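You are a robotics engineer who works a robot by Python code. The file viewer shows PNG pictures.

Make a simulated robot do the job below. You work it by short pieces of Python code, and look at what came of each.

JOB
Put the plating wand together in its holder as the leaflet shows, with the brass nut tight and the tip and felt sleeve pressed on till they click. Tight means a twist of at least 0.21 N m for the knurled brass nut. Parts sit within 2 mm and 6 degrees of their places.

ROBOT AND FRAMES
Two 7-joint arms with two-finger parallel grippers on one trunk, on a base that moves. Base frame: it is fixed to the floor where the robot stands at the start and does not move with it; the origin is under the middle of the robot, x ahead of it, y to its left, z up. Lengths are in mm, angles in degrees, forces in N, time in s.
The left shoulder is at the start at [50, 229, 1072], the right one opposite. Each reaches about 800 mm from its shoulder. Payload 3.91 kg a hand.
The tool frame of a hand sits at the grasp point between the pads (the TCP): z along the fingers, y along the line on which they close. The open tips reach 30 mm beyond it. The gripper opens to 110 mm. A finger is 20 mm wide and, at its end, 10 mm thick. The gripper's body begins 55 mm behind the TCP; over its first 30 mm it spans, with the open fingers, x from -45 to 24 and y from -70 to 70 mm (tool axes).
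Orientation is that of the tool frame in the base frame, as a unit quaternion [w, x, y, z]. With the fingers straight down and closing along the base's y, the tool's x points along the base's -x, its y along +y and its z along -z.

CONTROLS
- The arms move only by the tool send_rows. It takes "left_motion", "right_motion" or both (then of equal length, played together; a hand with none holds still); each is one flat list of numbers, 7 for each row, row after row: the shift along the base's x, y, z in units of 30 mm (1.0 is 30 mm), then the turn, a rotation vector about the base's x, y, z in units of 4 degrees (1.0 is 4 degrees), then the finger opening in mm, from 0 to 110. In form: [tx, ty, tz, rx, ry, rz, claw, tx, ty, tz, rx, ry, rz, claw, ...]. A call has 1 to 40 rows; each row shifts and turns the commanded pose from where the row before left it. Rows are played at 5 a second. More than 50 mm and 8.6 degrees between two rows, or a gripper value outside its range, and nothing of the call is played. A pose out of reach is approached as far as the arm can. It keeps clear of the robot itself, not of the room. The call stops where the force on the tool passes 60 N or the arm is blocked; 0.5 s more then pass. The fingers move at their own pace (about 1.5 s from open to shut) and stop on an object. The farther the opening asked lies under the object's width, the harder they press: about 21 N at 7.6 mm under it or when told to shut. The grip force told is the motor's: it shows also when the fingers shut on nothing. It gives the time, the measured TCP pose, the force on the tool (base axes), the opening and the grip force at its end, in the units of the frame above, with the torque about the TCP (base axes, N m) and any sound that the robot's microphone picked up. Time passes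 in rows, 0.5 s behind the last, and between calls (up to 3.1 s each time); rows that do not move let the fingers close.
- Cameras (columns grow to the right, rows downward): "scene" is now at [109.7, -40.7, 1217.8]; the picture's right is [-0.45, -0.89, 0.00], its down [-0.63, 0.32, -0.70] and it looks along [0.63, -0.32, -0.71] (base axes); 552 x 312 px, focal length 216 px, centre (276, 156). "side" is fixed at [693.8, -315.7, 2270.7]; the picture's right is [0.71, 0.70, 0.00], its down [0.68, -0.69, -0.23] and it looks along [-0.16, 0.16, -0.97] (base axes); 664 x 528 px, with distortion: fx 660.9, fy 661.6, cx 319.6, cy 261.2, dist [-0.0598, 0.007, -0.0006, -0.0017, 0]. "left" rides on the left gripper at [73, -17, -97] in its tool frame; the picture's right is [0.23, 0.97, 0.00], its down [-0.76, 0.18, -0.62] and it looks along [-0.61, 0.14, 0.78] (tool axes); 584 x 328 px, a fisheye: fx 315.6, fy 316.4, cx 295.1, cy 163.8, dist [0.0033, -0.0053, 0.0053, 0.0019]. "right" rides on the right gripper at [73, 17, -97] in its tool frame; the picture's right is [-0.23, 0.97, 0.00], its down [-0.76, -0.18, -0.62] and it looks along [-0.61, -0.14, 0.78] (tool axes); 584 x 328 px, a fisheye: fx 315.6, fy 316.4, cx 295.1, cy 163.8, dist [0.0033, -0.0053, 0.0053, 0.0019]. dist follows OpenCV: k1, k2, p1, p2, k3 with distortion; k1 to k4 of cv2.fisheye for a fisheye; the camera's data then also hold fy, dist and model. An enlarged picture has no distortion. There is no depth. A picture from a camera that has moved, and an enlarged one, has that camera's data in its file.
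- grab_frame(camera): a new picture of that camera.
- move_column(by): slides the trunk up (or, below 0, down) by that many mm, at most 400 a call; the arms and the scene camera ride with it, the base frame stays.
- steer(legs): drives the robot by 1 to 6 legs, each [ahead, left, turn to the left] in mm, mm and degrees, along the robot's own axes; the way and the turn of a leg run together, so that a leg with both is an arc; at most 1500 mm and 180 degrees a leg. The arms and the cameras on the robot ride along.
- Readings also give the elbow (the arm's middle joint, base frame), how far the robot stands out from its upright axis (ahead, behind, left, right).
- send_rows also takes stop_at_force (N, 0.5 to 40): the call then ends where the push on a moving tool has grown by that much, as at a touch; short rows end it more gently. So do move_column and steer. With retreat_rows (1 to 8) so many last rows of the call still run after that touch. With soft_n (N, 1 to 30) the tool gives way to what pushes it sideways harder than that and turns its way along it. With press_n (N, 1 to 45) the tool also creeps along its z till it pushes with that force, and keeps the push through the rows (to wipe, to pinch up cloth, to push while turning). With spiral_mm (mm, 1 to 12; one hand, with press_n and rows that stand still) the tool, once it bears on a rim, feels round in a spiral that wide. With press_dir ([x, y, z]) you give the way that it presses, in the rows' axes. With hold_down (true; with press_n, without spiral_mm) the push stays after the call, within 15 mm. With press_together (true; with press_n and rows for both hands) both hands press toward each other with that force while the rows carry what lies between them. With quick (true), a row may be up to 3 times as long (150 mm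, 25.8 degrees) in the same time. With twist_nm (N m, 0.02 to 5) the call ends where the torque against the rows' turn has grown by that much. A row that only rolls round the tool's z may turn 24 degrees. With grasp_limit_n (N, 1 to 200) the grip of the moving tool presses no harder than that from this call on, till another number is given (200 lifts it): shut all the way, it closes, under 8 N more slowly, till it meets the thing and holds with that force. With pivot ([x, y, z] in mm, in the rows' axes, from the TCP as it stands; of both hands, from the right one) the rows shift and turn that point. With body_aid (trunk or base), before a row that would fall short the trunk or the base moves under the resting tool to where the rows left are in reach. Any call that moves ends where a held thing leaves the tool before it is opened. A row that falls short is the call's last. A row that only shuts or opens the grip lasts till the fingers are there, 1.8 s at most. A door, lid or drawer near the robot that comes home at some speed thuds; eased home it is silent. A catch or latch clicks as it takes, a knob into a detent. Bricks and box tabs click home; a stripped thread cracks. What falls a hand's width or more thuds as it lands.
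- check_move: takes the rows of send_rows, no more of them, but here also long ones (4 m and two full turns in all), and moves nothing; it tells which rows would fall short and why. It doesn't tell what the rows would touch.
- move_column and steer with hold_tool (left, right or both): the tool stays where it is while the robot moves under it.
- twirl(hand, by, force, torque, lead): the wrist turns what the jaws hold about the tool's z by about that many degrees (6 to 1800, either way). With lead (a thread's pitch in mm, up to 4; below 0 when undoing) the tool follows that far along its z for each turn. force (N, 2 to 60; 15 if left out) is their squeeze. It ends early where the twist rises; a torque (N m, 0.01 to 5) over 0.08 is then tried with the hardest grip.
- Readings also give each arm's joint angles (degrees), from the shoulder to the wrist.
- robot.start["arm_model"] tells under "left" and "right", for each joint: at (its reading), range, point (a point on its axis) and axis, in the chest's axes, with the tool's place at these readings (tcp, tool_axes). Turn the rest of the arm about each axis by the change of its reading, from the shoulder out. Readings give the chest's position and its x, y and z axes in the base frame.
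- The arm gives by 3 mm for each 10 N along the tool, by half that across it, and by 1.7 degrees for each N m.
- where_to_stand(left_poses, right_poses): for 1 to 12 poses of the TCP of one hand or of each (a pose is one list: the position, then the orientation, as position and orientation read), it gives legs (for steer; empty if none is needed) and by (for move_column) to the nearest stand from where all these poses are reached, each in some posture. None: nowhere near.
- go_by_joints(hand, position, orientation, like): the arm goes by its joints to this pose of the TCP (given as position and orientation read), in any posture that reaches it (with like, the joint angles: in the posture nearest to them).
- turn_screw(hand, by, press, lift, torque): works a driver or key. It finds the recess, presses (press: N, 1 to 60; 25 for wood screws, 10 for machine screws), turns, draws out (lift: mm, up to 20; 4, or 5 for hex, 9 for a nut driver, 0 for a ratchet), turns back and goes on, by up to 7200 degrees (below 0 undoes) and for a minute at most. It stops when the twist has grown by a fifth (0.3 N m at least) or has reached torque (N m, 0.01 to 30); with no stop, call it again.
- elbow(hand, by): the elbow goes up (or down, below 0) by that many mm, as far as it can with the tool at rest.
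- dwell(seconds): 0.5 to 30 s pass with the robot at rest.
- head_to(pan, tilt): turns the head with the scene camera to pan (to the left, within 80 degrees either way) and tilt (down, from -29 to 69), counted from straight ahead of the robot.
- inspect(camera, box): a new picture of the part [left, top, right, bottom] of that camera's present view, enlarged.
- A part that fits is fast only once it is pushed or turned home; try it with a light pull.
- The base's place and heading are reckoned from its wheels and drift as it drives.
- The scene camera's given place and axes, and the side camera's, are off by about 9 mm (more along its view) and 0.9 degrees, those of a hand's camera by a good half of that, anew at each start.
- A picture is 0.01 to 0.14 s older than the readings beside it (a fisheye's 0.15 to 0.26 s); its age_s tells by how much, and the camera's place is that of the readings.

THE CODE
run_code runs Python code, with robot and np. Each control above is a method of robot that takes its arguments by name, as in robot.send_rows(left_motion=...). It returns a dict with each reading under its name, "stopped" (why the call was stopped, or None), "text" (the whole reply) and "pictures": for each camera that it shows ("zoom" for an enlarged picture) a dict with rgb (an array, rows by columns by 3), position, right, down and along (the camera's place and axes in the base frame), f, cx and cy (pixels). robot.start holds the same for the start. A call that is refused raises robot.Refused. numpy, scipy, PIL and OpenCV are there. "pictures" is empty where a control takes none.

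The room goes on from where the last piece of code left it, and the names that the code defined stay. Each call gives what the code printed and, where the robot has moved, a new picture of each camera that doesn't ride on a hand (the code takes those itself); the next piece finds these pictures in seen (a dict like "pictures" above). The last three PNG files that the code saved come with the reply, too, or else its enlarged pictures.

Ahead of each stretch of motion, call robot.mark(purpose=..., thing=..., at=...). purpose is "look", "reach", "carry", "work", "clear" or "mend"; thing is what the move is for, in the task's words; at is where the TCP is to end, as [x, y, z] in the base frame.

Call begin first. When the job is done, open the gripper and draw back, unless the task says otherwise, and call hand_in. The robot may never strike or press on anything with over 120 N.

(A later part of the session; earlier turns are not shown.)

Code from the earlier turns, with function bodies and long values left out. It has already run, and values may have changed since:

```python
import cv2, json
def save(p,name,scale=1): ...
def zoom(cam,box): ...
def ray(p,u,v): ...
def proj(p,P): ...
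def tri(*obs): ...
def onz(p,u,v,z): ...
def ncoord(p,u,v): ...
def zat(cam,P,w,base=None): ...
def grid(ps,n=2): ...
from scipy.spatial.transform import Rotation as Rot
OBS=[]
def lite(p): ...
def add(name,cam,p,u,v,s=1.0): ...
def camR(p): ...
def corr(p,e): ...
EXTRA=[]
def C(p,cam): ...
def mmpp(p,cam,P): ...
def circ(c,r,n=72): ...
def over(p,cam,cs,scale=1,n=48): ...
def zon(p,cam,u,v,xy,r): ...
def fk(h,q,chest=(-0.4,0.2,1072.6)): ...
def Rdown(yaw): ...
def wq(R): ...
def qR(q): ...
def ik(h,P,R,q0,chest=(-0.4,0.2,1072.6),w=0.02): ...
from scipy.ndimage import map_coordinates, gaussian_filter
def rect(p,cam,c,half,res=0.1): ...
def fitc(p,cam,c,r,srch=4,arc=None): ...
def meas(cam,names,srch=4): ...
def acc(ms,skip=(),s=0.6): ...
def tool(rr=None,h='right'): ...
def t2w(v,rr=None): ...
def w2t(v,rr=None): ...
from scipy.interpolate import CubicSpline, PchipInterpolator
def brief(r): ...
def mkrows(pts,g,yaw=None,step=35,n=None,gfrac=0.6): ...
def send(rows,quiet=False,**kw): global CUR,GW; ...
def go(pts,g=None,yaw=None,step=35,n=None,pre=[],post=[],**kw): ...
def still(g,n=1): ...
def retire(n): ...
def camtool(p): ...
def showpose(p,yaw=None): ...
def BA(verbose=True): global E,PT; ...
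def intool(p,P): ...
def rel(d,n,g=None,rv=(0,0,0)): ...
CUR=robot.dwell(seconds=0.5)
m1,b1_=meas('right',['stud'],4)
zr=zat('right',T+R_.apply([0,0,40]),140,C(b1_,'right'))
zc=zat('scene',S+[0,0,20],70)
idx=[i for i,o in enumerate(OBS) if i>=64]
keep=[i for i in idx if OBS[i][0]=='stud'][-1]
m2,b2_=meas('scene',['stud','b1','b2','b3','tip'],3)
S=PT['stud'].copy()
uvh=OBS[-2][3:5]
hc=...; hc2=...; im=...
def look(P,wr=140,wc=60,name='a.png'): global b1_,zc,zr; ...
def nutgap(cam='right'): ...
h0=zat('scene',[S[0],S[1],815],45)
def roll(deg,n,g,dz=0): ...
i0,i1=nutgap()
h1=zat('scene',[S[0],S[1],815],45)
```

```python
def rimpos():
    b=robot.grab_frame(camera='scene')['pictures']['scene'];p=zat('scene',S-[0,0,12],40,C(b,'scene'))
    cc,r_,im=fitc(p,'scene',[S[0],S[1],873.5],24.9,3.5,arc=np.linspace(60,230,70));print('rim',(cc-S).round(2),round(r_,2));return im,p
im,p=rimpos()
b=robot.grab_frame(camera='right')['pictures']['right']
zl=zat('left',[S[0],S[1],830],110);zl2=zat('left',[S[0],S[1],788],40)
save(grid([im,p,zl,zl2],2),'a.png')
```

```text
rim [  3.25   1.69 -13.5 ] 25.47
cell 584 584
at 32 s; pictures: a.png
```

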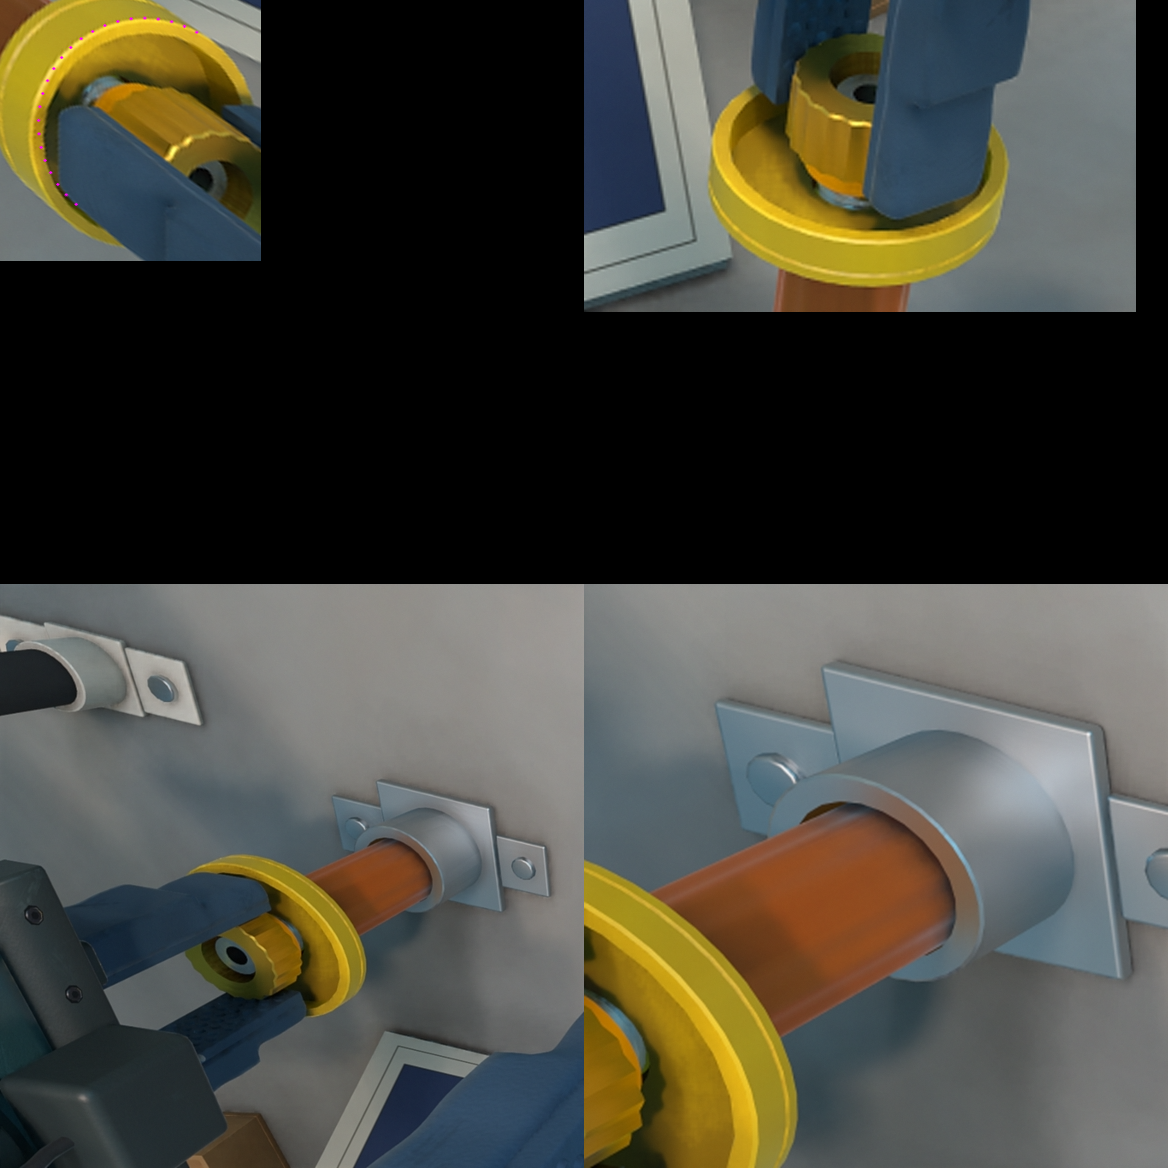

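```python
def studpos(cams=('left','right')):
    out=[]
    for cam in cams:
        b=robot.grab_frame(camera=cam)['pictures'][cam];p=zat(cam,S,90 if cam=='right' else 36,C(b,cam))
        cc,r_,im=fitc(p,cam,S,3.3,3.5);print(cam,'stud off',(cc-S)[:2].round(2),round(r_,2), 'vs TCP' if cam=='right' else '',(cc-camtool(b)[0]).round(2) if cam=='right' else '');out.append(im)
    return out
studpos()
send(still(38,1)+rel([-0.5,-0.3,2],1,38)+roll(279,12,38)+still(38,1))
ims=studpos(('left','right','scene'));nutgap();look(S)
```

```text
left stud off [ 2.07 -3.37] 3.27  
right stud off [1.34 1.03] 3.32 vs TCP [  0.18  -0.14 -22.77]
clock: 35.5
right_position: [523.0, -253.0, 911.0]
right_orientation: [0.003, -0.08, 0.997, 0.001]
right_force: [-0.2, 0.2, -0.6]
right_wrist_torque: [0.01, -0.02, 0.03]
right_gripper_width: 37.3
right_grasp_force: 0.1
right_joint angles: [79.1, 60.8, -70.7, 102.8, -93.1, 100.3, -148.5]
right_elbow: [286.4, -432.2, 1047.3]
right joints allow a turn about the tool's z of: [320.0, -20.0]
chest position: [68.9, 58.9, 1072.4]
left stud off [-0.22 -1.35] 3.24  
right stud off [0.7  0.37] 3.35 vs TCP [ -0.08   0.7  -25.53]
scene stud off [0.1  0.33] 3.28  
nut top over stud top 4.02 side [0.   0.01] r 3.36 8.58 nut in tool [1.000e-02 6.800e-01 2.152e+01]
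camTCP [ 522.6 -252.7  912.5] z axis [ 0.0033  0.0025 -1.    ]
cell 792 584
at 35 s; pictures: scene, side, a.png
```

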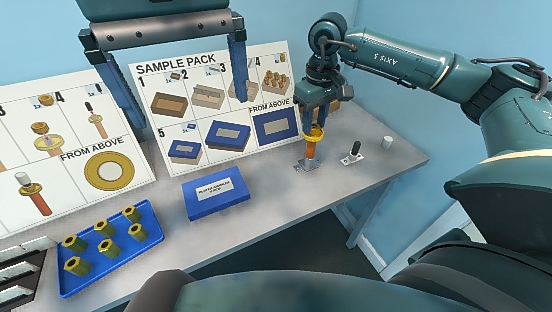

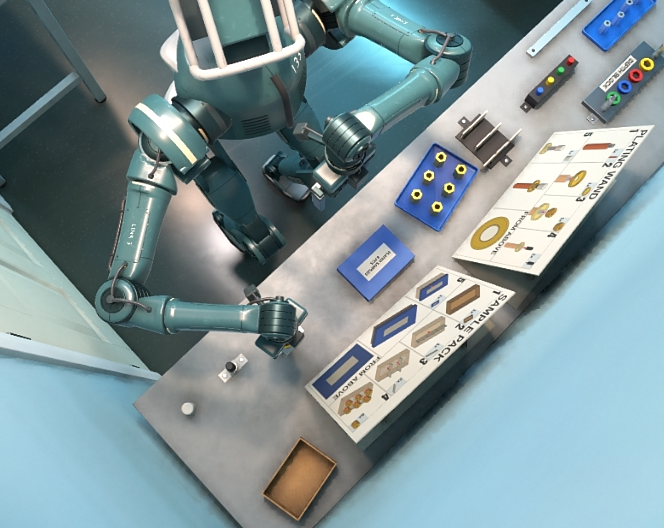

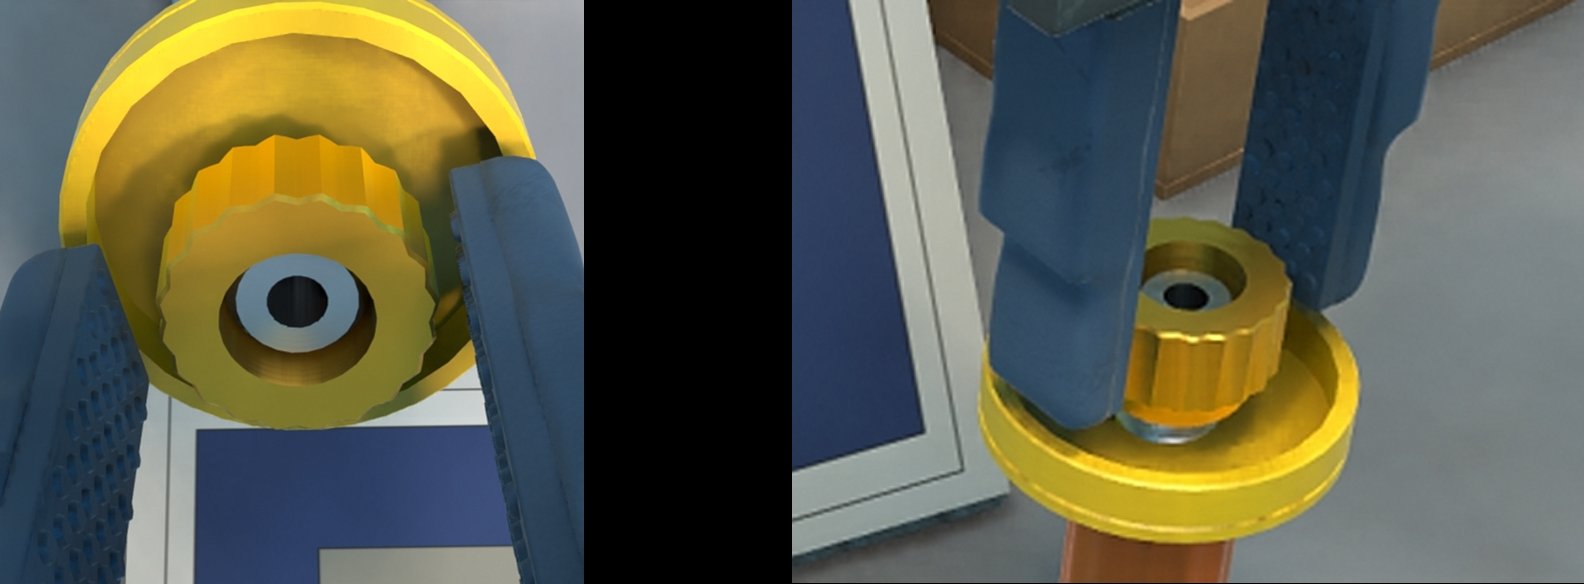

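```python
h0=zat('scene',[S[0],S[1],815],45)
send(rel([-0.2,0.6,-0.5],1,33)+still(20,1),quiet=True)
send(roll(-285,12,20),press_n=5,twist_nm=0.15)
studpos();i0,i1=nutgap();look(S)
h1=zat('scene',[S[0],S[1],815],45);save(grid([h0,h1,i0,i1],2),'b.png')
```

```text
clock: 39.5
right_position: [522.5, -252.0, 908.1]
right_orientation: [-0.002, -0.668, 0.744, 0.002]
right_force: [-0.8, -0.2, 5.2]
right_wrist_torque: [0.01, 0.13, 0.03]
right_gripper_width: 28.9
right_grasp_force: 19.8
right_joint angles: [71.2, 58.7, -60.7, 102.5, -96.7, 105.0, 136.6]
right_elbow: [287.5, -424.1, 1025.5]
right joints allow a turn about the tool's z of: [30.0, -310.0]
chest position: [68.6, 59.2, 1072.4]
left stud off [ 0.81 -4.14] 3.27  
right stud off [0.98 0.71] 3.37 vs TCP [  0.42  -0.7  -23.1 ]
nut top over stud top 3.0 side [-0.01  0.  ] r 3.36 8.45 nut in tool [ 0.57 -0.52 20.1 ]
camTCP [ 522.4 -251.   910.1] z axis [-0.0025 -0.0019 -1.    ]
cell 792 584
cell 552 312
at 40 s; pictures: scene, side, a.png, b.png
```

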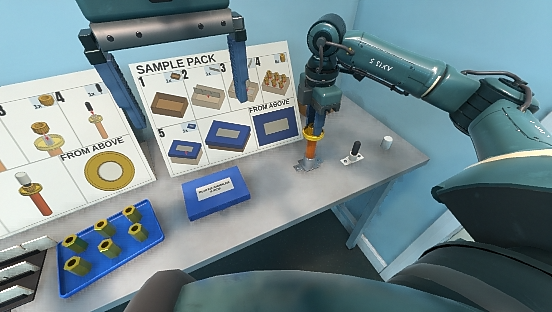

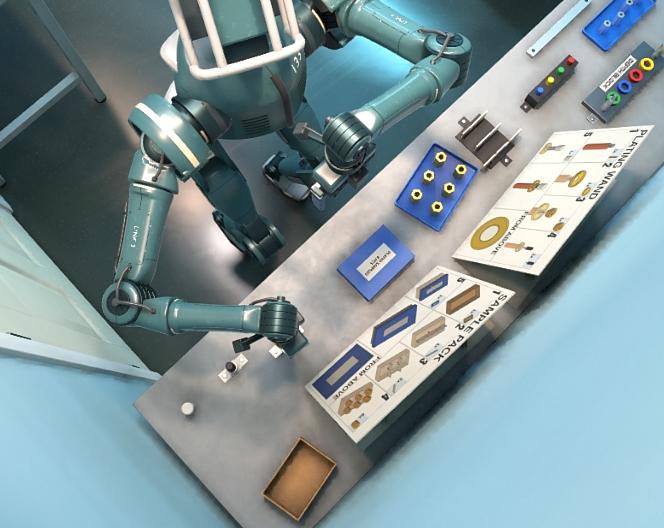

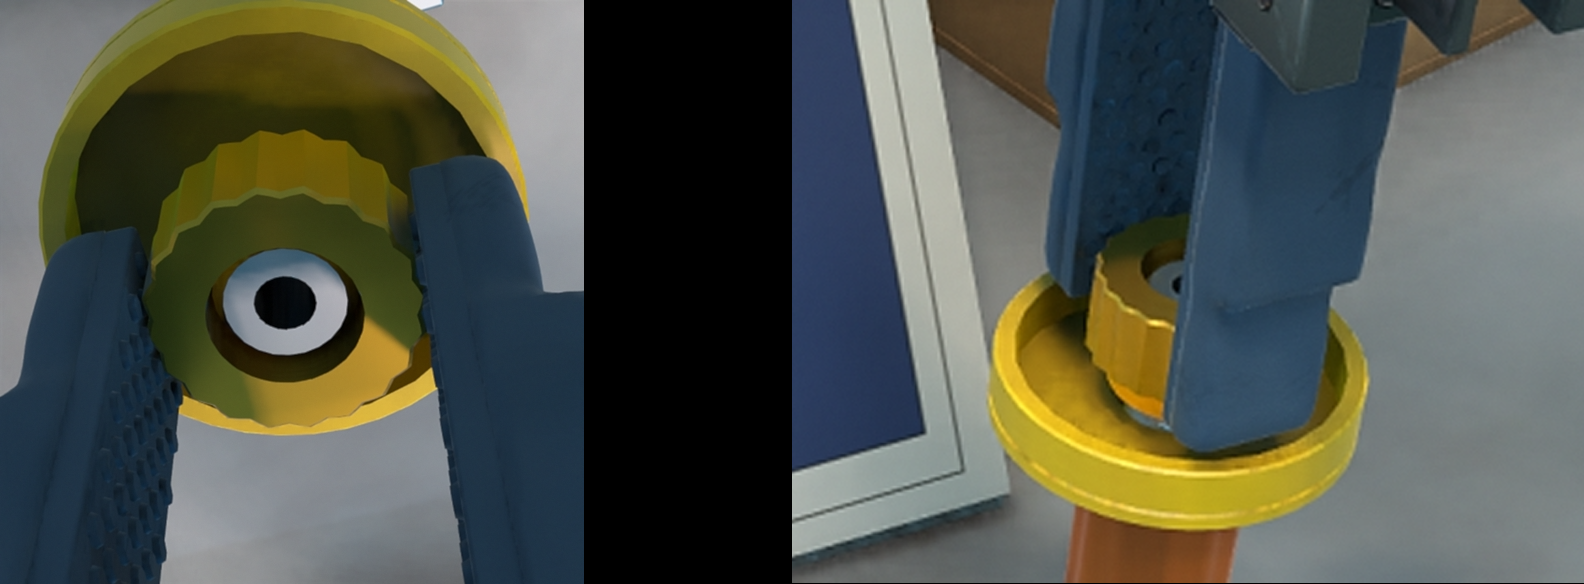

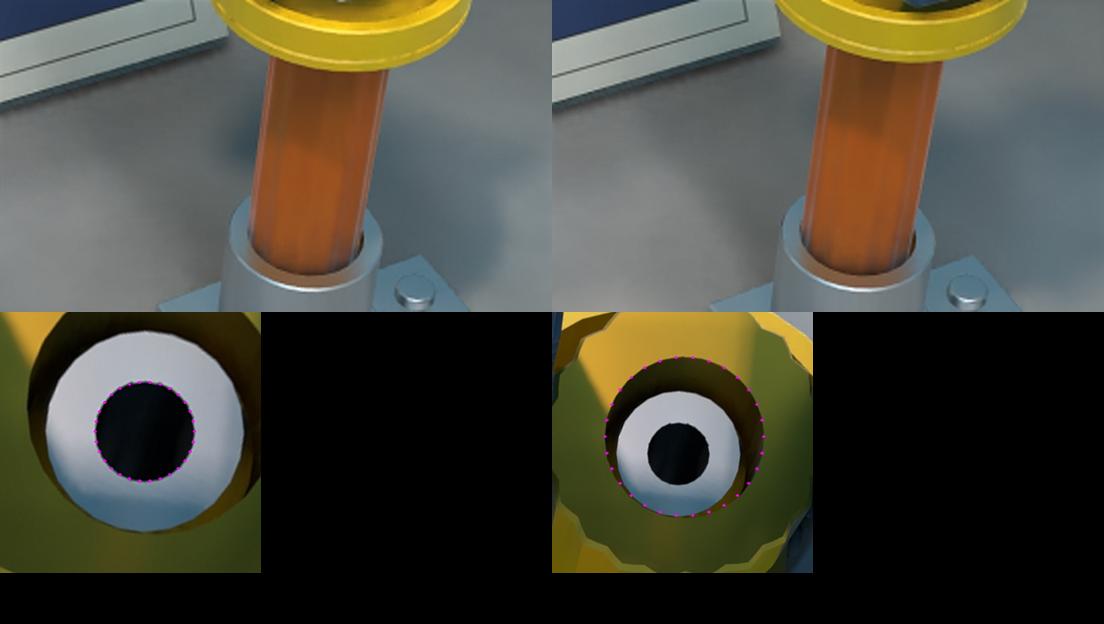

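```python
def stroke(dz=1.0):
    send(still(38,1)+rel([0,0,dz],1,38)+roll(285,12,38),quiet=True)
    studpos(('left',));nutgap()
    send(still(20,1),quiet=True)
    send(roll(-285,12,20),press_n=4,twist_nm=0.15,quiet=True)
    print({k:CUR[k] for k in('clock','right_position','right_force','right_wrist_torque','right_joint angles')})
    studpos(('left',));return nutgap()
for k in range(2):
    i0,i1=stroke()
    if CUR['stopped']: break
look(S)
h1=zat('scene',[S[0],S[1],815],45);save(grid([h0,h1,i0,i1],2),'b.png')
```

```text
left stud off [-0.12 -1.28] 3.31  
nut top over stud top 2.88 side [0.   0.01] r 3.35 8.46 nut in tool [-0.14  0.12 18.77]
{'clock': 47.0, 'right_position': [521.1, -252.7, 905.8], 'right_force': [-0.6, 1.0, 1.8], 'right_wrist_torque': [-0.06, 0.05, -0.01], 'right_joint angles': [65.9, 57.4, -54.1, 102.8, -99.4, 107.4, 136.0]}
left stud off [ 1.12 -3.49] 3.28  
nut top over stud top 1.83 side [ 0.02 -0.01] r 3.35 8.42 nut in tool [-0.07 -0.49 18.3 ]
left stud off [ 0.19 -1.42] 3.21  
nut top over stud top 1.84 side [0.   0.01] r 3.36 8.41 nut in tool [-0.7   0.38 18.5 ]
{'clock': 54.5, 'right_position': [521.4, -253.7, 907.3], 'right_force': [-0.3, 1.4, 2.9], 'right_wrist_torque': [0.01, 0.06, 0.04], 'right_joint angles': [64.7, 57.4, -52.7, 103.1, -99.8, 107.7, 135.9]}
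left stud off [ 0.6  -3.47] 3.29  
nut top over stud top 1.16 side [ 0. -0.] r 3.36 8.37 nut in tool [-0.55 -0.51 18.87]
camTCP [ 520.2 -252.1  907. ] z axis [ 9.0e-04  5.7e-03 -1.0e+00]
cell 792 584
cell 552 312
at 54 s; pictures: scene, side, a.png, b.png
```

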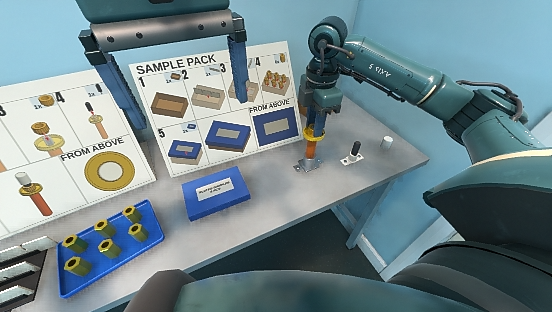

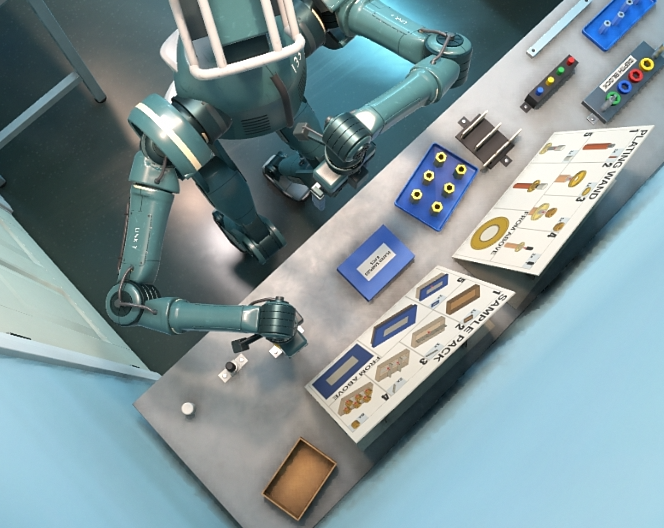

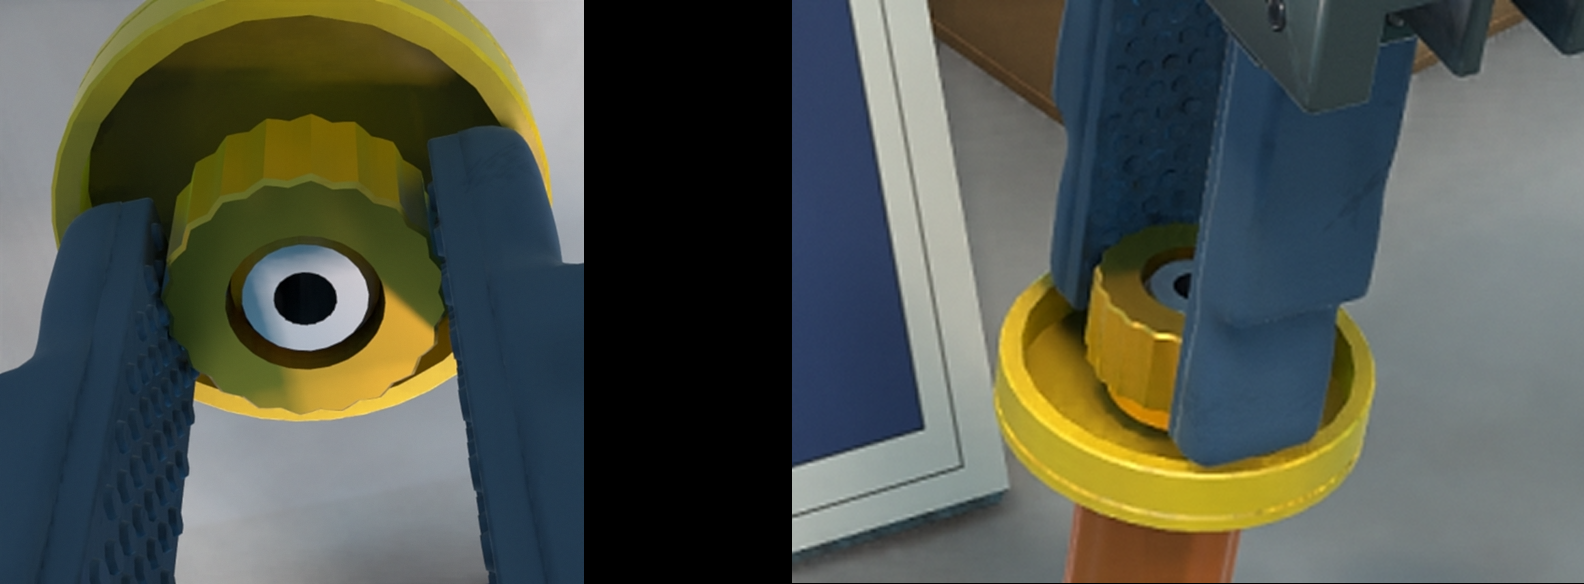

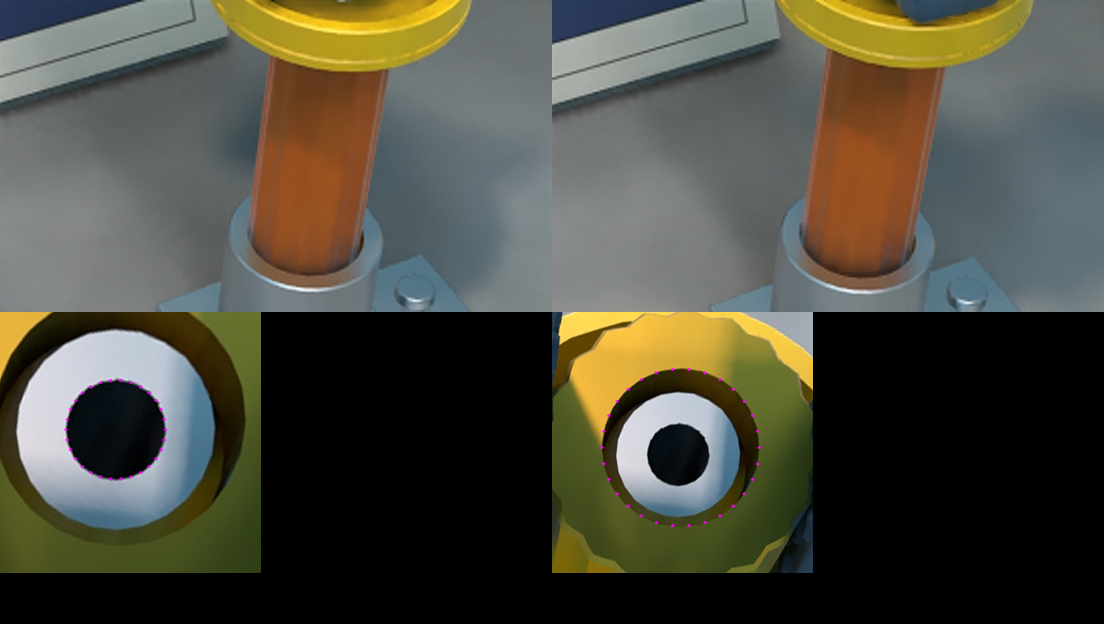

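```python
za=zat('scene',[S[0],S[1],868],24);zl=zat('left',[S[0],S[1],872],50)
def enh(p):
    im=p['rgb'][70:290,230:410].astype(float)[...,0];im=gaussian_filter(im,(3,0.7));im=im-gaussian_filter(im,6)
    return cv2.resize(np.repeat(np.clip(128+im*18,0,255).astype(np.uint8)[...,None],3,2),None,fx=2.6,fy=2.6,interpolation=cv2.INTER_CUBIC)
save(grid([cv2.resize(za['rgb'],None,fx=1.5,fy=1.5,interpolation=cv2.INTER_CUBIC),zl,enh(h0),enh(h1)],2),'a.png')
print({k:CUR[k] for k in CUR if k.startswith('left')})
```

```text
cell 828 584
{'left_position': [419.3, 15.4, 1107.3], 'left_orientation': [0.0, 0.001, 1.0, 0.0], 'left_force': [0.2, -0.5, 0.5], 'left_wrist_torque': [0.01, 0.03, -0.01], 'left_gripper_width': 109.9, 'left_grasp_force': 0.0, 'left_joint angles': [109.2, 4.2, -69.2, 88.9, -69.9, 111.3, -87.9], 'left_elbow': [411.8, 290.6, 1181.0]}
at 54 s; pictures: a.png
```

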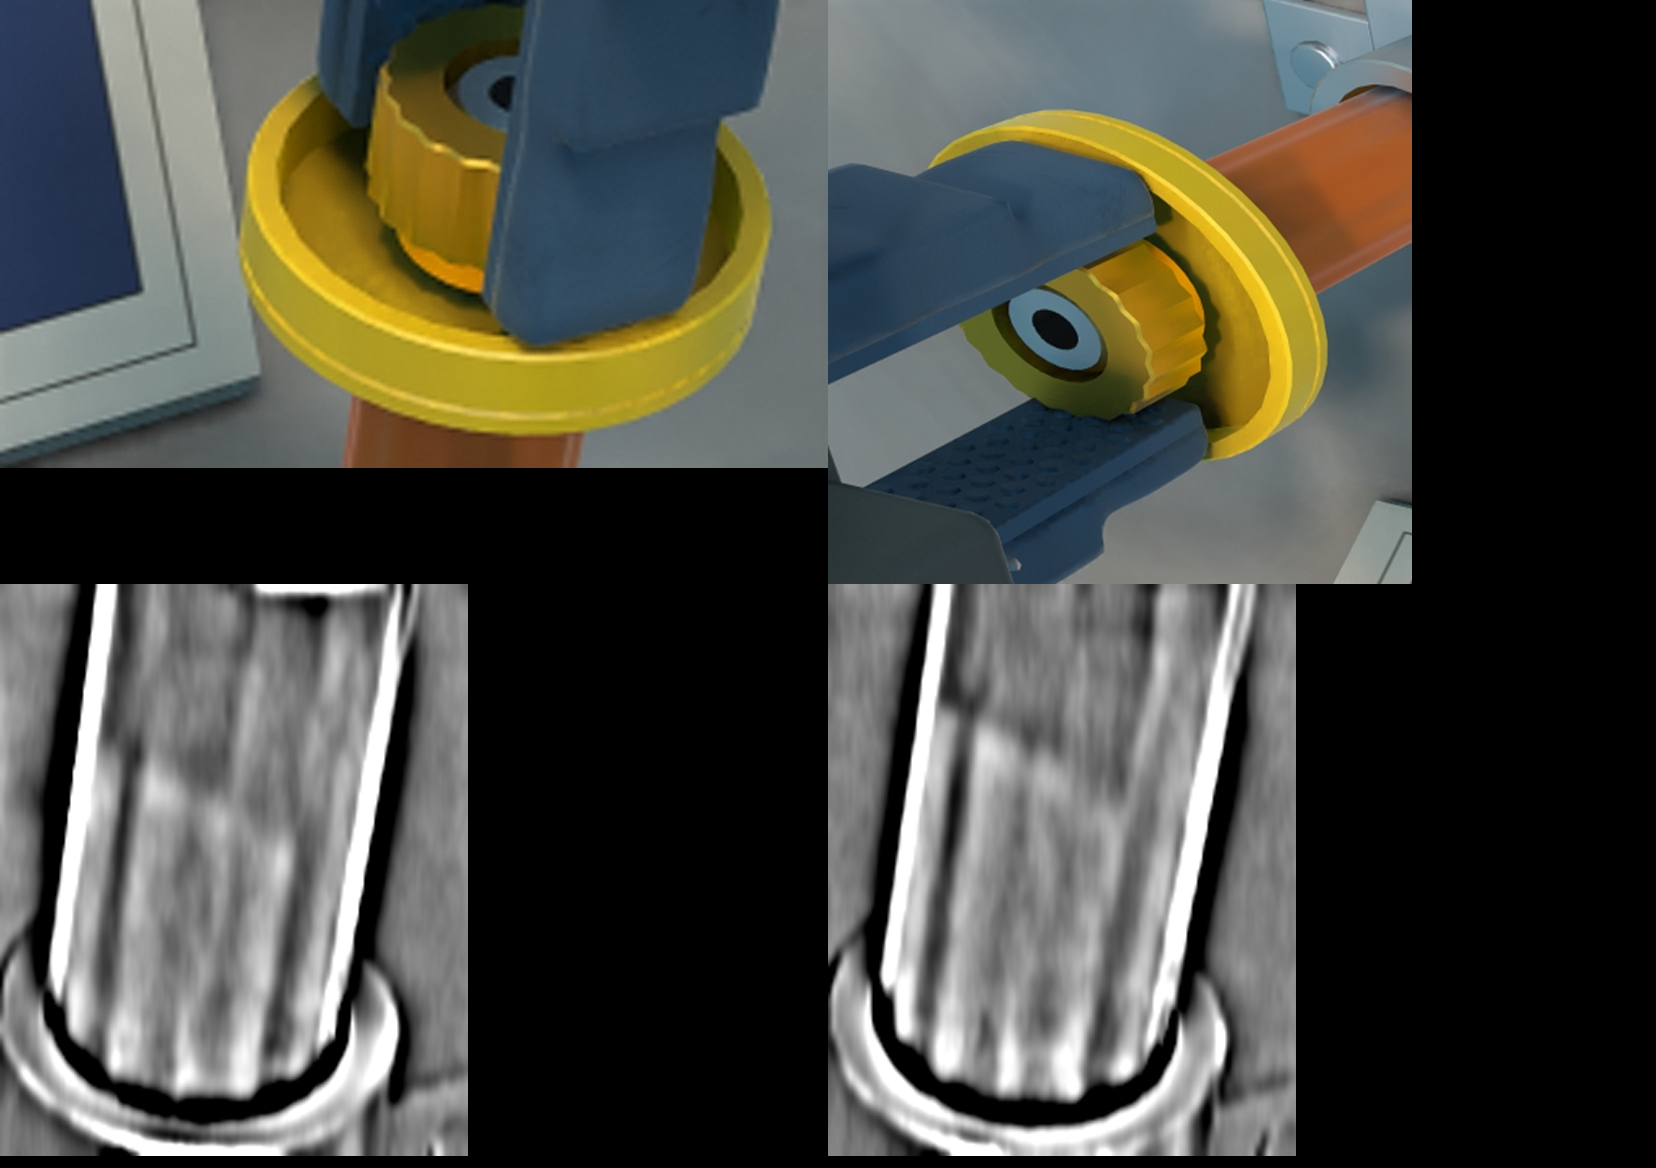

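```python
def Rside(b,pitch,camup=False):
    b,p=np.radians([b,pitch]);z_=np.array([np.cos(b)*np.cos(p),np.sin(b)*np.cos(p),-np.sin(p)]);y_=np.array([-np.sin(b),np.cos(b),0])*(-1 if camup else 1)
    return Rot.from_matrix(np.stack([np.cross(y_,z_),y_,z_],1))
def mkrowsL(pts,g,R,n):
    p0,R0_=tool(h='left');P=np.vstack([p0]+[np.array(p,float) for p in pts])
    d=np.concatenate([[0],np.cumsum(np.linalg.norm(np.diff(P,axis=0),axis=1)+1e-6)])
    rv=np.zeros(3) if R is None else np.degrees((R*R0_.inv()).as_rotvec())
    t=np.linspace(0,1,n+1);s=0.4*t+0.6*(3*t*t-2*t**3)
    X=PchipInterpolator(d,P,axis=0)(s*d[-1]);rows=[]
    for i in range(n): rows+=list((X[i+1]-X[i])/30)+list(rv*(s[i+1]-s[i])/4)+[g]
    return [float(a) for a in rows]
chs=np.array(CUR['chest position'])
for b in(-45,-55,-65):
  for up in(False,True):
    RL=Rside(b,5 if up else 17,up);zt_=RL.apply([0,0,1]);G=np.array([S[0],S[1],826])-10*zt_;pre=G-60*zt_
    q,e=ik('left',G,RL,np.array(CUR['left_joint angles']),chs)
    rows=mkrowsL([pre],55,RL,15)+list(60*zt_/30)+[0,0,0,55]
    print(b,up,q.round(),round(e,1),fk('left',q,chs)[2][3].round(),'cam',(G+RL.apply([73,-17,-97])).round(),np.degrees((RL*tool(h='left')[1].inv()).magnitude()).round(),robot.check_move(left_motion=[float(a) for a in rows])['text'])
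# gap under the collar
b=robot.grab_frame(camera='right')['pictures']['right'];p=zat('right',S-[0,0,12],160,C(b,'right'))
s0,_,_=fitc(p,'right',S,3.3,2.5);cc,r_,im=fitc(p,'right',s0-[0,0,13.5],24.9,1.5,arc=np.linspace(200,330,60));print(cc-s0,r_);save(im,'a.png')
```

```text
-45 False [  87.  -23. -118.   73. -164.   45.  -78.] 34.3 [ 398.  151. 1050.] cam [ 422. -177.  787.] 84.0 left hand would fall short: row 14, 15, 16 (row 14: joint 2, 5 at its end (1 is at the shoulder); short by 14.0 mm and 3.0 degrees; another posture of the arm reaches the last pose; with body_aid the robot looks for a place from which the rows are in reach)
-45 True [  16.  -23.  -46.   70. -164.   10.  -19.] 39.2 [211. 154. 808.] cam [ 463. -169.  908.] 147.0 every row is in reach
-55 False [  35.  -18.  -59.   70. -164.   30. -172.] 21.9 [294. 178. 841.] cam [ 437. -161.  787.] 89.0 left hand would fall short: row 13, 14, 15, 16 (row 13: joint 5 at its end (1 is at the shoulder); short by 19.0 mm and 5.0 degrees; another posture of the arm reaches the last pose; with body_aid the robot looks for a place from which the rows are in reach)
-55 True [  20.  -23.  -49.   69. -164.   14.  -15.] 5.5 [229. 153. 815.] cam [ 478. -161.  908.] 140.0 every row is in reach
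-65 False [  53.  -11.  -81.   70. -164.   22. -144.] 0.0 [361. 211. 893.] cam [ 454. -147.  787.] 95.0 every row is in reach
-65 True [  23.  -23.  -44.   67. -128.   21.  -51.] 0.0 [241. 154. 820.] cam [ 495. -154.  908.] 133.0 every row is in reach
[  0.19285706  -0.61724321 -13.5       ] 24.931466661376152
at 54 s; pictures: scene, side, a.png
```

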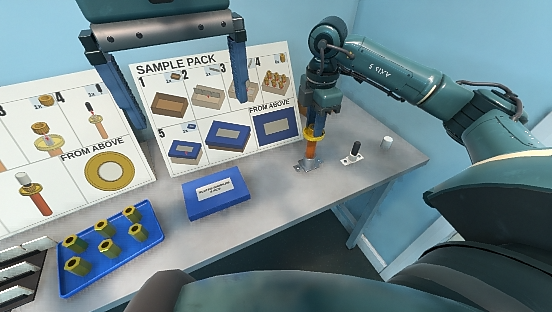

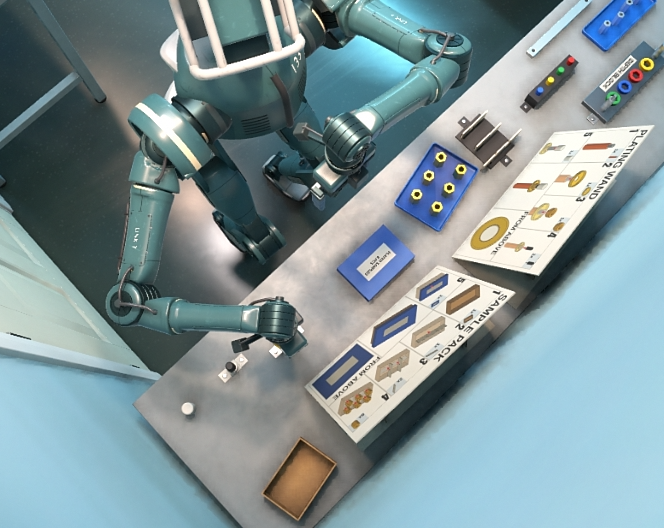

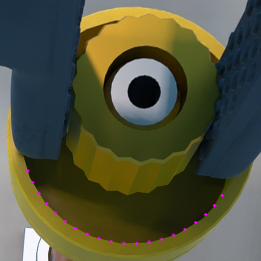

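```python
def facet(p,cam='right',c0=None):
    c,_,_=fitc(p,cam,S if c0 is None else c0,3.3,3);q=C(p,cam);out=[]
    g=gaussian_filter(p['rgb'].astype(float).mean(2),0.7)
    for r0,sgn in((3.33,1),(6.7,-1)):
        t=np.linspace(0,2*np.pi,720,endpoint=False);rr=np.linspace(r0-.45,r0+.45,46)
        P=np.stack([c[0]+np.outer(np.cos(t),rr),c[1]+np.outer(np.sin(t),rr),np.full((720,46),c[2])],-1).reshape(-1,3)
        uv=proj(q,P);I=map_coordinates(g,[uv[:,1],uv[:,0]],order=3).reshape(720,46);D=np.clip(sgn*np.gradient(I,axis=1),0,None)**3
        e=(D*rr).sum(1)/(D.sum(1)+1e-9);e=np.clip(e-gaussian_filter(e,12,mode='wrap'),-.06,.06)
        F={n:(e*np.exp(1j*n*t)).mean() for n in range(14,42)};n=max(F,key=lambda k:abs(F[k]))
        out.append((r0,n,round(abs(F[n]),4),round(np.degrees(np.angle(F[n]))/n,2)))
    return out
print('before',facet(m1[0]['p']))
b=robot.grab_frame(camera='right')['pictures']['right'];p=zat('right',S,70,C(b,'right'));print('now',facet(p))
save(p,'a.png')
```

```text
before [(3.33, 20, np.float64(0.0047), np.float64(7.6)), (6.7, 24, np.float64(0.0102), np.float64(-0.69))]
now [(3.33, 20, np.float64(0.006), np.float64(-2.68)), (6.7, 24, np.float64(0.0107), np.float64(0.99))]
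at 54 s; pictures: a.png
```

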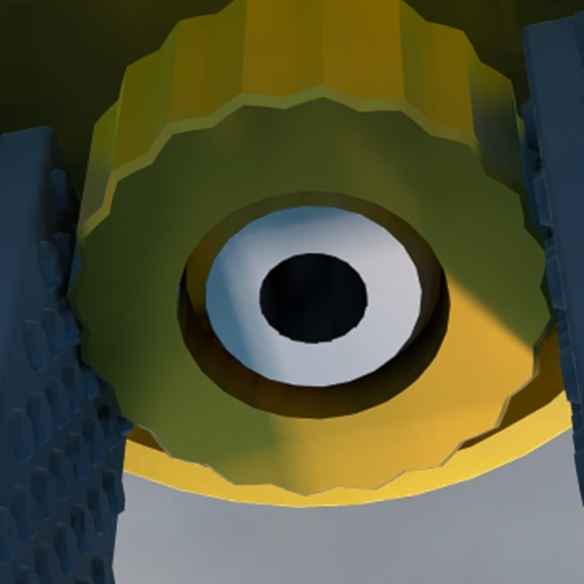

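```python
for b in(-72,-80):
    RL=Rside(b,18);zt_=RL.apply([0,0,1]);G=np.array([S[0],S[1],824])-12*zt_;pre=G-55*zt_
    rows=mkrowsL([pre+[-12,35,60],pre],55,RL,17)
    print(b,'cam',(G+RL.apply([73,-17,-97])).round(),robot.check_move(left_motion=rows+[float(a) for a in 55*zt_/30]+[0,0,0,55])['text'])
    q=np.array(CUR['left_joint angles']);p,R=tool(h='left')
    for i,rw in enumerate(np.array(rows+list(55*zt_/30)+[0,0,0,55]).reshape(-1,7)):
        p=p+rw[:3]*30;R=Rot.from_rotvec(np.radians(rw[3:6]*4))*R;q,e=ik('left',p,R,q,chs)
        if i%3==2: pts=fk('left',q,chs)[2];print(p.round(),q.round(),round(e,1),'elbow',pts[3].round(),'wrist',pts[5].round())
    print(np.abs(np.linalg.norm(np.array(rows).reshape(-1,7)[:,3:6],axis=1)).max()*4)
```

```text
-72 cam [ 467. -138.  788.] every row is in reach
[ 432.  -14. 1080.] [106.   4. -71.  93. -79. 103. -94.] 0.0 elbow [ 416.  288. 1167.] wrist [ 409.    5. 1267.]
[ 451.  -58. 1033.] [ 101.    3.  -75.  100.  -96.   88. -103.] 0.0 elbow [ 425.  287. 1135.] wrist [ 398.   -4. 1207.]
[ 471. -106.  975.] [  92.    4.  -83.  104. -117.   69. -110.] 0.0 elbow [ 431.  290. 1086.] wrist [ 397.   -7. 1119.]
[ 487. -149.  915.] [  81.    4.  -91.  100. -139.   47. -118.] 0.0 elbow [ 427.  289. 1026.] wrist [ 412.  -11. 1022.]
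[ 498. -180.  866.] [  71.    2.  -95.   90. -156.   27. -125.] 0.0 elbow [414. 282. 971.] wrist [435. -17. 938.]
[ 518. -242.  828.] [  67.  -10.  -97.   68. -160.   11. -128.] 0.0 elbow [397. 216. 951.] wrist [462. -70. 886.]
7.500601439980541
-80 cam [ 483. -131.  788.] every row is in reach
[ 435.  -13. 1080.] [106.   4. -71.  93. -79. 103. -96.] 0.0 elbow [ 417.  290. 1165.] wrist [ 412.    8. 1267.]
[ 456.  -57. 1033.] [  99.    4.  -74.   99.  -95.   87. -106.] 0.0 elbow [ 426.  293. 1129.] wrist [ 408.    3. 1207.]
[ 478. -104.  975.] [  90.    6.  -81.  103. -114.   66. -118.] 0.0 elbow [ 431.  299. 1074.] wrist [ 415.    3. 1119.]
[ 496. -147.  916.] [  79.    6.  -88.   98. -130.   42. -132.] 0.0 elbow [ 425.  300. 1014.] wrist [ 438.   -0. 1021.]
[ 507. -178.  866.] [  74.    3.  -96.   86. -134.   16. -146.] 0.0 elbow [418. 286. 986.] wrist [466.  -7. 938.]
[ 520. -241.  828.] [  76.  -12. -110.   63. -131.   -4. -144.] 0.0 elbow [409. 206. 995.] wrist [488. -63. 886.]
7.895347401563626
at 54 s; pictures: scene, side
```

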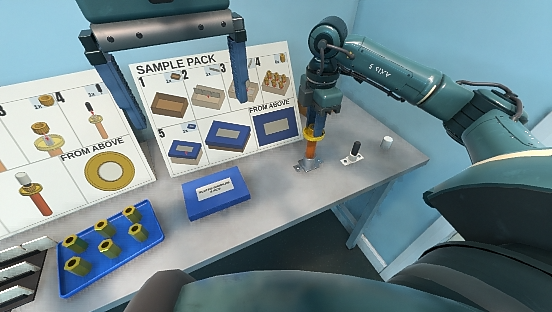

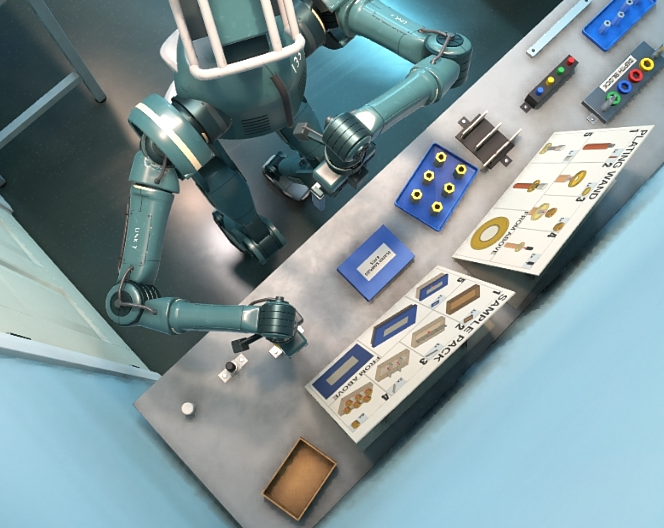

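```python
RL=Rside(-70,20);zt_=RL.apply([0,0,1]);GL=np.array([S[0],S[1],824])-15*zt_;pre=GL-45*zt_
rowsL=mkrowsL([pre+[-16,42,55],pre],55,RL,17)+still(55,1)
rowsR=still(38,3)+rel([0.3,0.8,2.8],1,38)+roll(285,13,38)+still(38,1)
c=robot.check_move(left_motion=rowsL,right_motion=[float(a) for a in rowsR]);print(c['text'])
robot.mark(purpose='reach',thing='wand handle, to steady it',at=[float(a) for a in GL])
if 'every row' in c['text']:
    CUR=robot.send_rows(left_motion=rowsL,right_motion=[float(a) for a in rowsR]);GW=38;print(CUR['text'])
    bl=robot.grab_frame(camera='left')['pictures']['left']
    save(over(bl,'left',[([S[0],S[1],z_],13) for z_ in(790,824,860)],2,24),'a.png')
    save(zat('scene',GL,130),'b.png',2)
```

```text
every row is in reach
clock: 58.4
left_position: [503.2, -200.7, 843.4]
left_orientation: [0.469, 0.471, 0.672, -0.328]
left_force: [-0.5, 0.3, 0.1]
left_wrist_torque: [0.01, 0.01, 0.02]
left_gripper_width: 55.2
left_grasp_force: 0.1
left_joint angles: [68.2, -1.2, -95.9, 83.0, -161.9, 20.5, -125.2]
left_elbow: [403.9, 261.4, 955.9]
right_position: [521.1, -251.5, 908.1]
right_orientation: [0.001, -0.079, 0.997, 0.001]
right_force: [-1.0, 0.1, 0.5]
right_wrist_torque: [0.02, -0.01, -0.02]
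right_gripper_width: 38.2
right_grasp_force: 0.0
right_joint angles: [74.0, 59.8, -64.6, 102.9, -95.4, 102.8, -148.3]
right_elbow: [288.2, -428.9, 1033.4]
left joints allow a turn about the tool's z of: [50.0, -140.0]
right joints allow a turn about the tool's z of: [320.0, -20.0]
trunk travel left (down, up): [-293.0, 210.0]
robot x, y, heading: [71.5, 57.1, -0.1]
stands out: [500.0, 295.0, 295.0, 558.0]
chest position: [70.4, 58.9, 1072.7]
chest axes: [[1.0, -0.0006, 0.0], [0.0006, 1.0, 0.0], [0.0, 0.0, 1.0]]
head pan, tilt: [-26.9, 45.3]
at 58 s; pictures: scene, side, a.png, b.png
```

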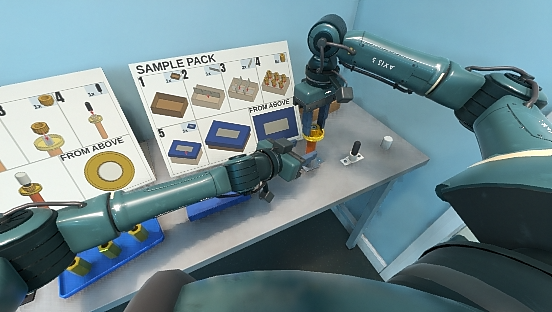

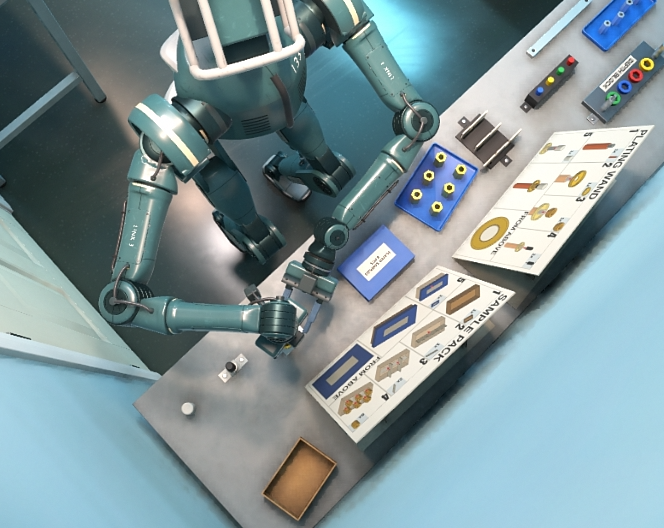

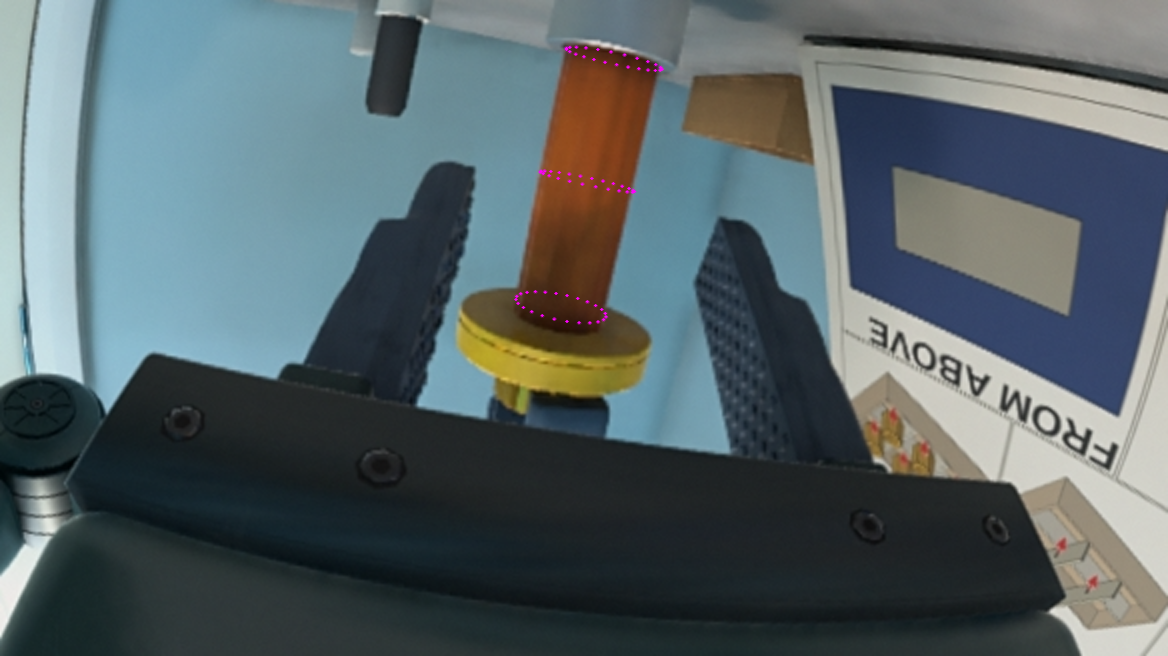

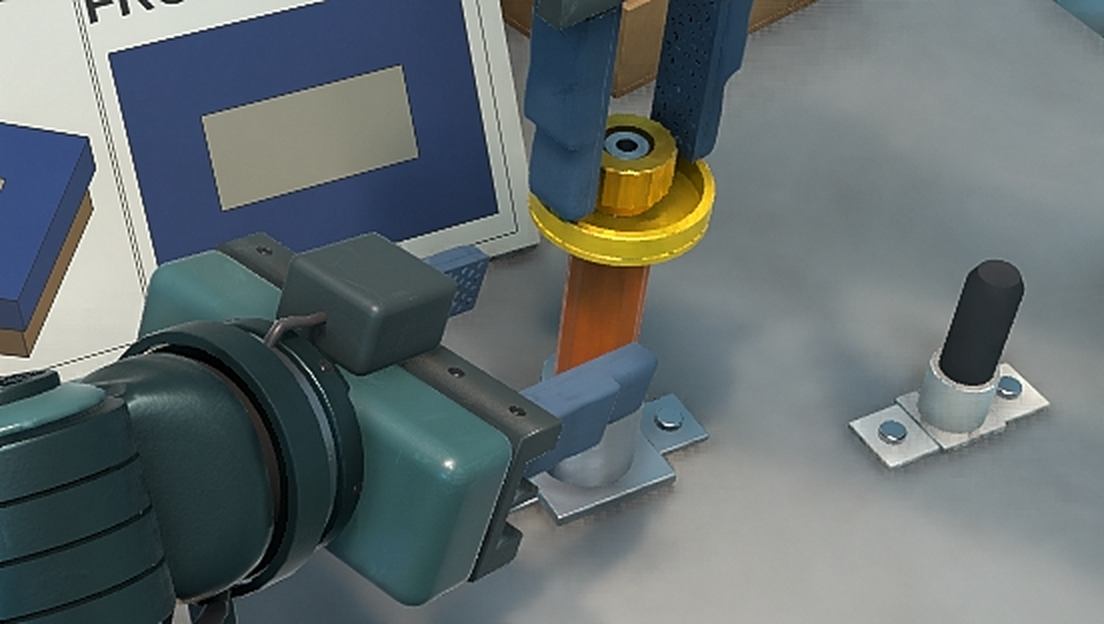

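```python
CUR=robot.send_rows(left_motion=mkrowsL([GL],38,None,4)+still(38,1),stop_at_force=6);print(CUR['text'])
bl=robot.grab_frame(camera='left')['pictures']['left']
zl=zat('left',[S[0],S[1],824],150,C(bl,'left'));im=over(zl,'left',[([S[0],S[1],z_],13) for z_ in(800,824)],1,24)
im=np.clip(im*1.4,0,255).astype(np.uint8)
pL,RLm=tool(h='left')
for s in(-1,1):
    for x in(-10,10):
        u,v=proj(C(zl,'left'),pL+RLm.apply([x,s*CUR['left_gripper_width']/2,30]));cv2.circle(im,(int(u),int(v)),3,(255,0,0),-1);print(u,v)
save(grid([im,zat('scene',[S[0],S[1],860],110)]),'a.png');nutgap();studpos(('right','scene'));
```

```text
clock: 60.5
left_position: [515.6, -237.4, 828.3]
left_orientation: [0.469, 0.471, 0.672, -0.328]
left_force: [-0.3, -0.1, -1.1]
left_wrist_torque: [-0.01, 0.0, -0.01]
left_gripper_width: 38.4
left_grasp_force: 0.1
left_joint angles: [64.0, -8.9, -92.5, 70.2, -153.2, 17.2, -139.0]
left_elbow: [393.3, 220.0, 937.5]
right_position: [521.1, -251.5, 908.1]
right_orientation: [0.001, -0.079, 0.997, 0.001]
right_force: [-0.1, -0.1, -0.1]
right_wrist_torque: [0.01, 0.0, 0.0]
right_gripper_width: 38.2
right_grasp_force: 0.0
right_joint angles: [74.0, 59.8, -64.6, 102.9, -95.4, 102.8, -148.3]
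right_elbow: [285.4, -427.0, 1032.0]
left joints allow a turn about the tool's z of: [50.0, -120.0]
trunk travel left (down, up): [-293.0, 210.0]
robot x, y, heading: [71.5, 57.1, -0.1]
stands out: [500.0, 295.0, 295.0, 558.0]
chest position: [70.4, 58.8, 1072.7]
chest axes: [[1.0, -0.0006, 0.0], [0.0006, 1.0, 0.0001], [0.0, -0.0001, 1.0]]
head pan, tilt: [-26.9, 45.3]
120.19990807770498 264.6125049520414
144.52168945849644 116.0162587159138
417.3530744215034 322.0639878388213
466.5221056029906 184.12131887799626
cell 584 584
nut top over stud top 1.19 side [0.   0.01] r 3.33 8.3 nut in tool [-0.45 -0.15 20.55]
right stud off [0.23 0.16] 3.33 vs TCP [  0.51  -0.09 -21.74]
scene stud off [0.58 0.08] 3.26
at 61 s; pictures: scene, side, a.png
```

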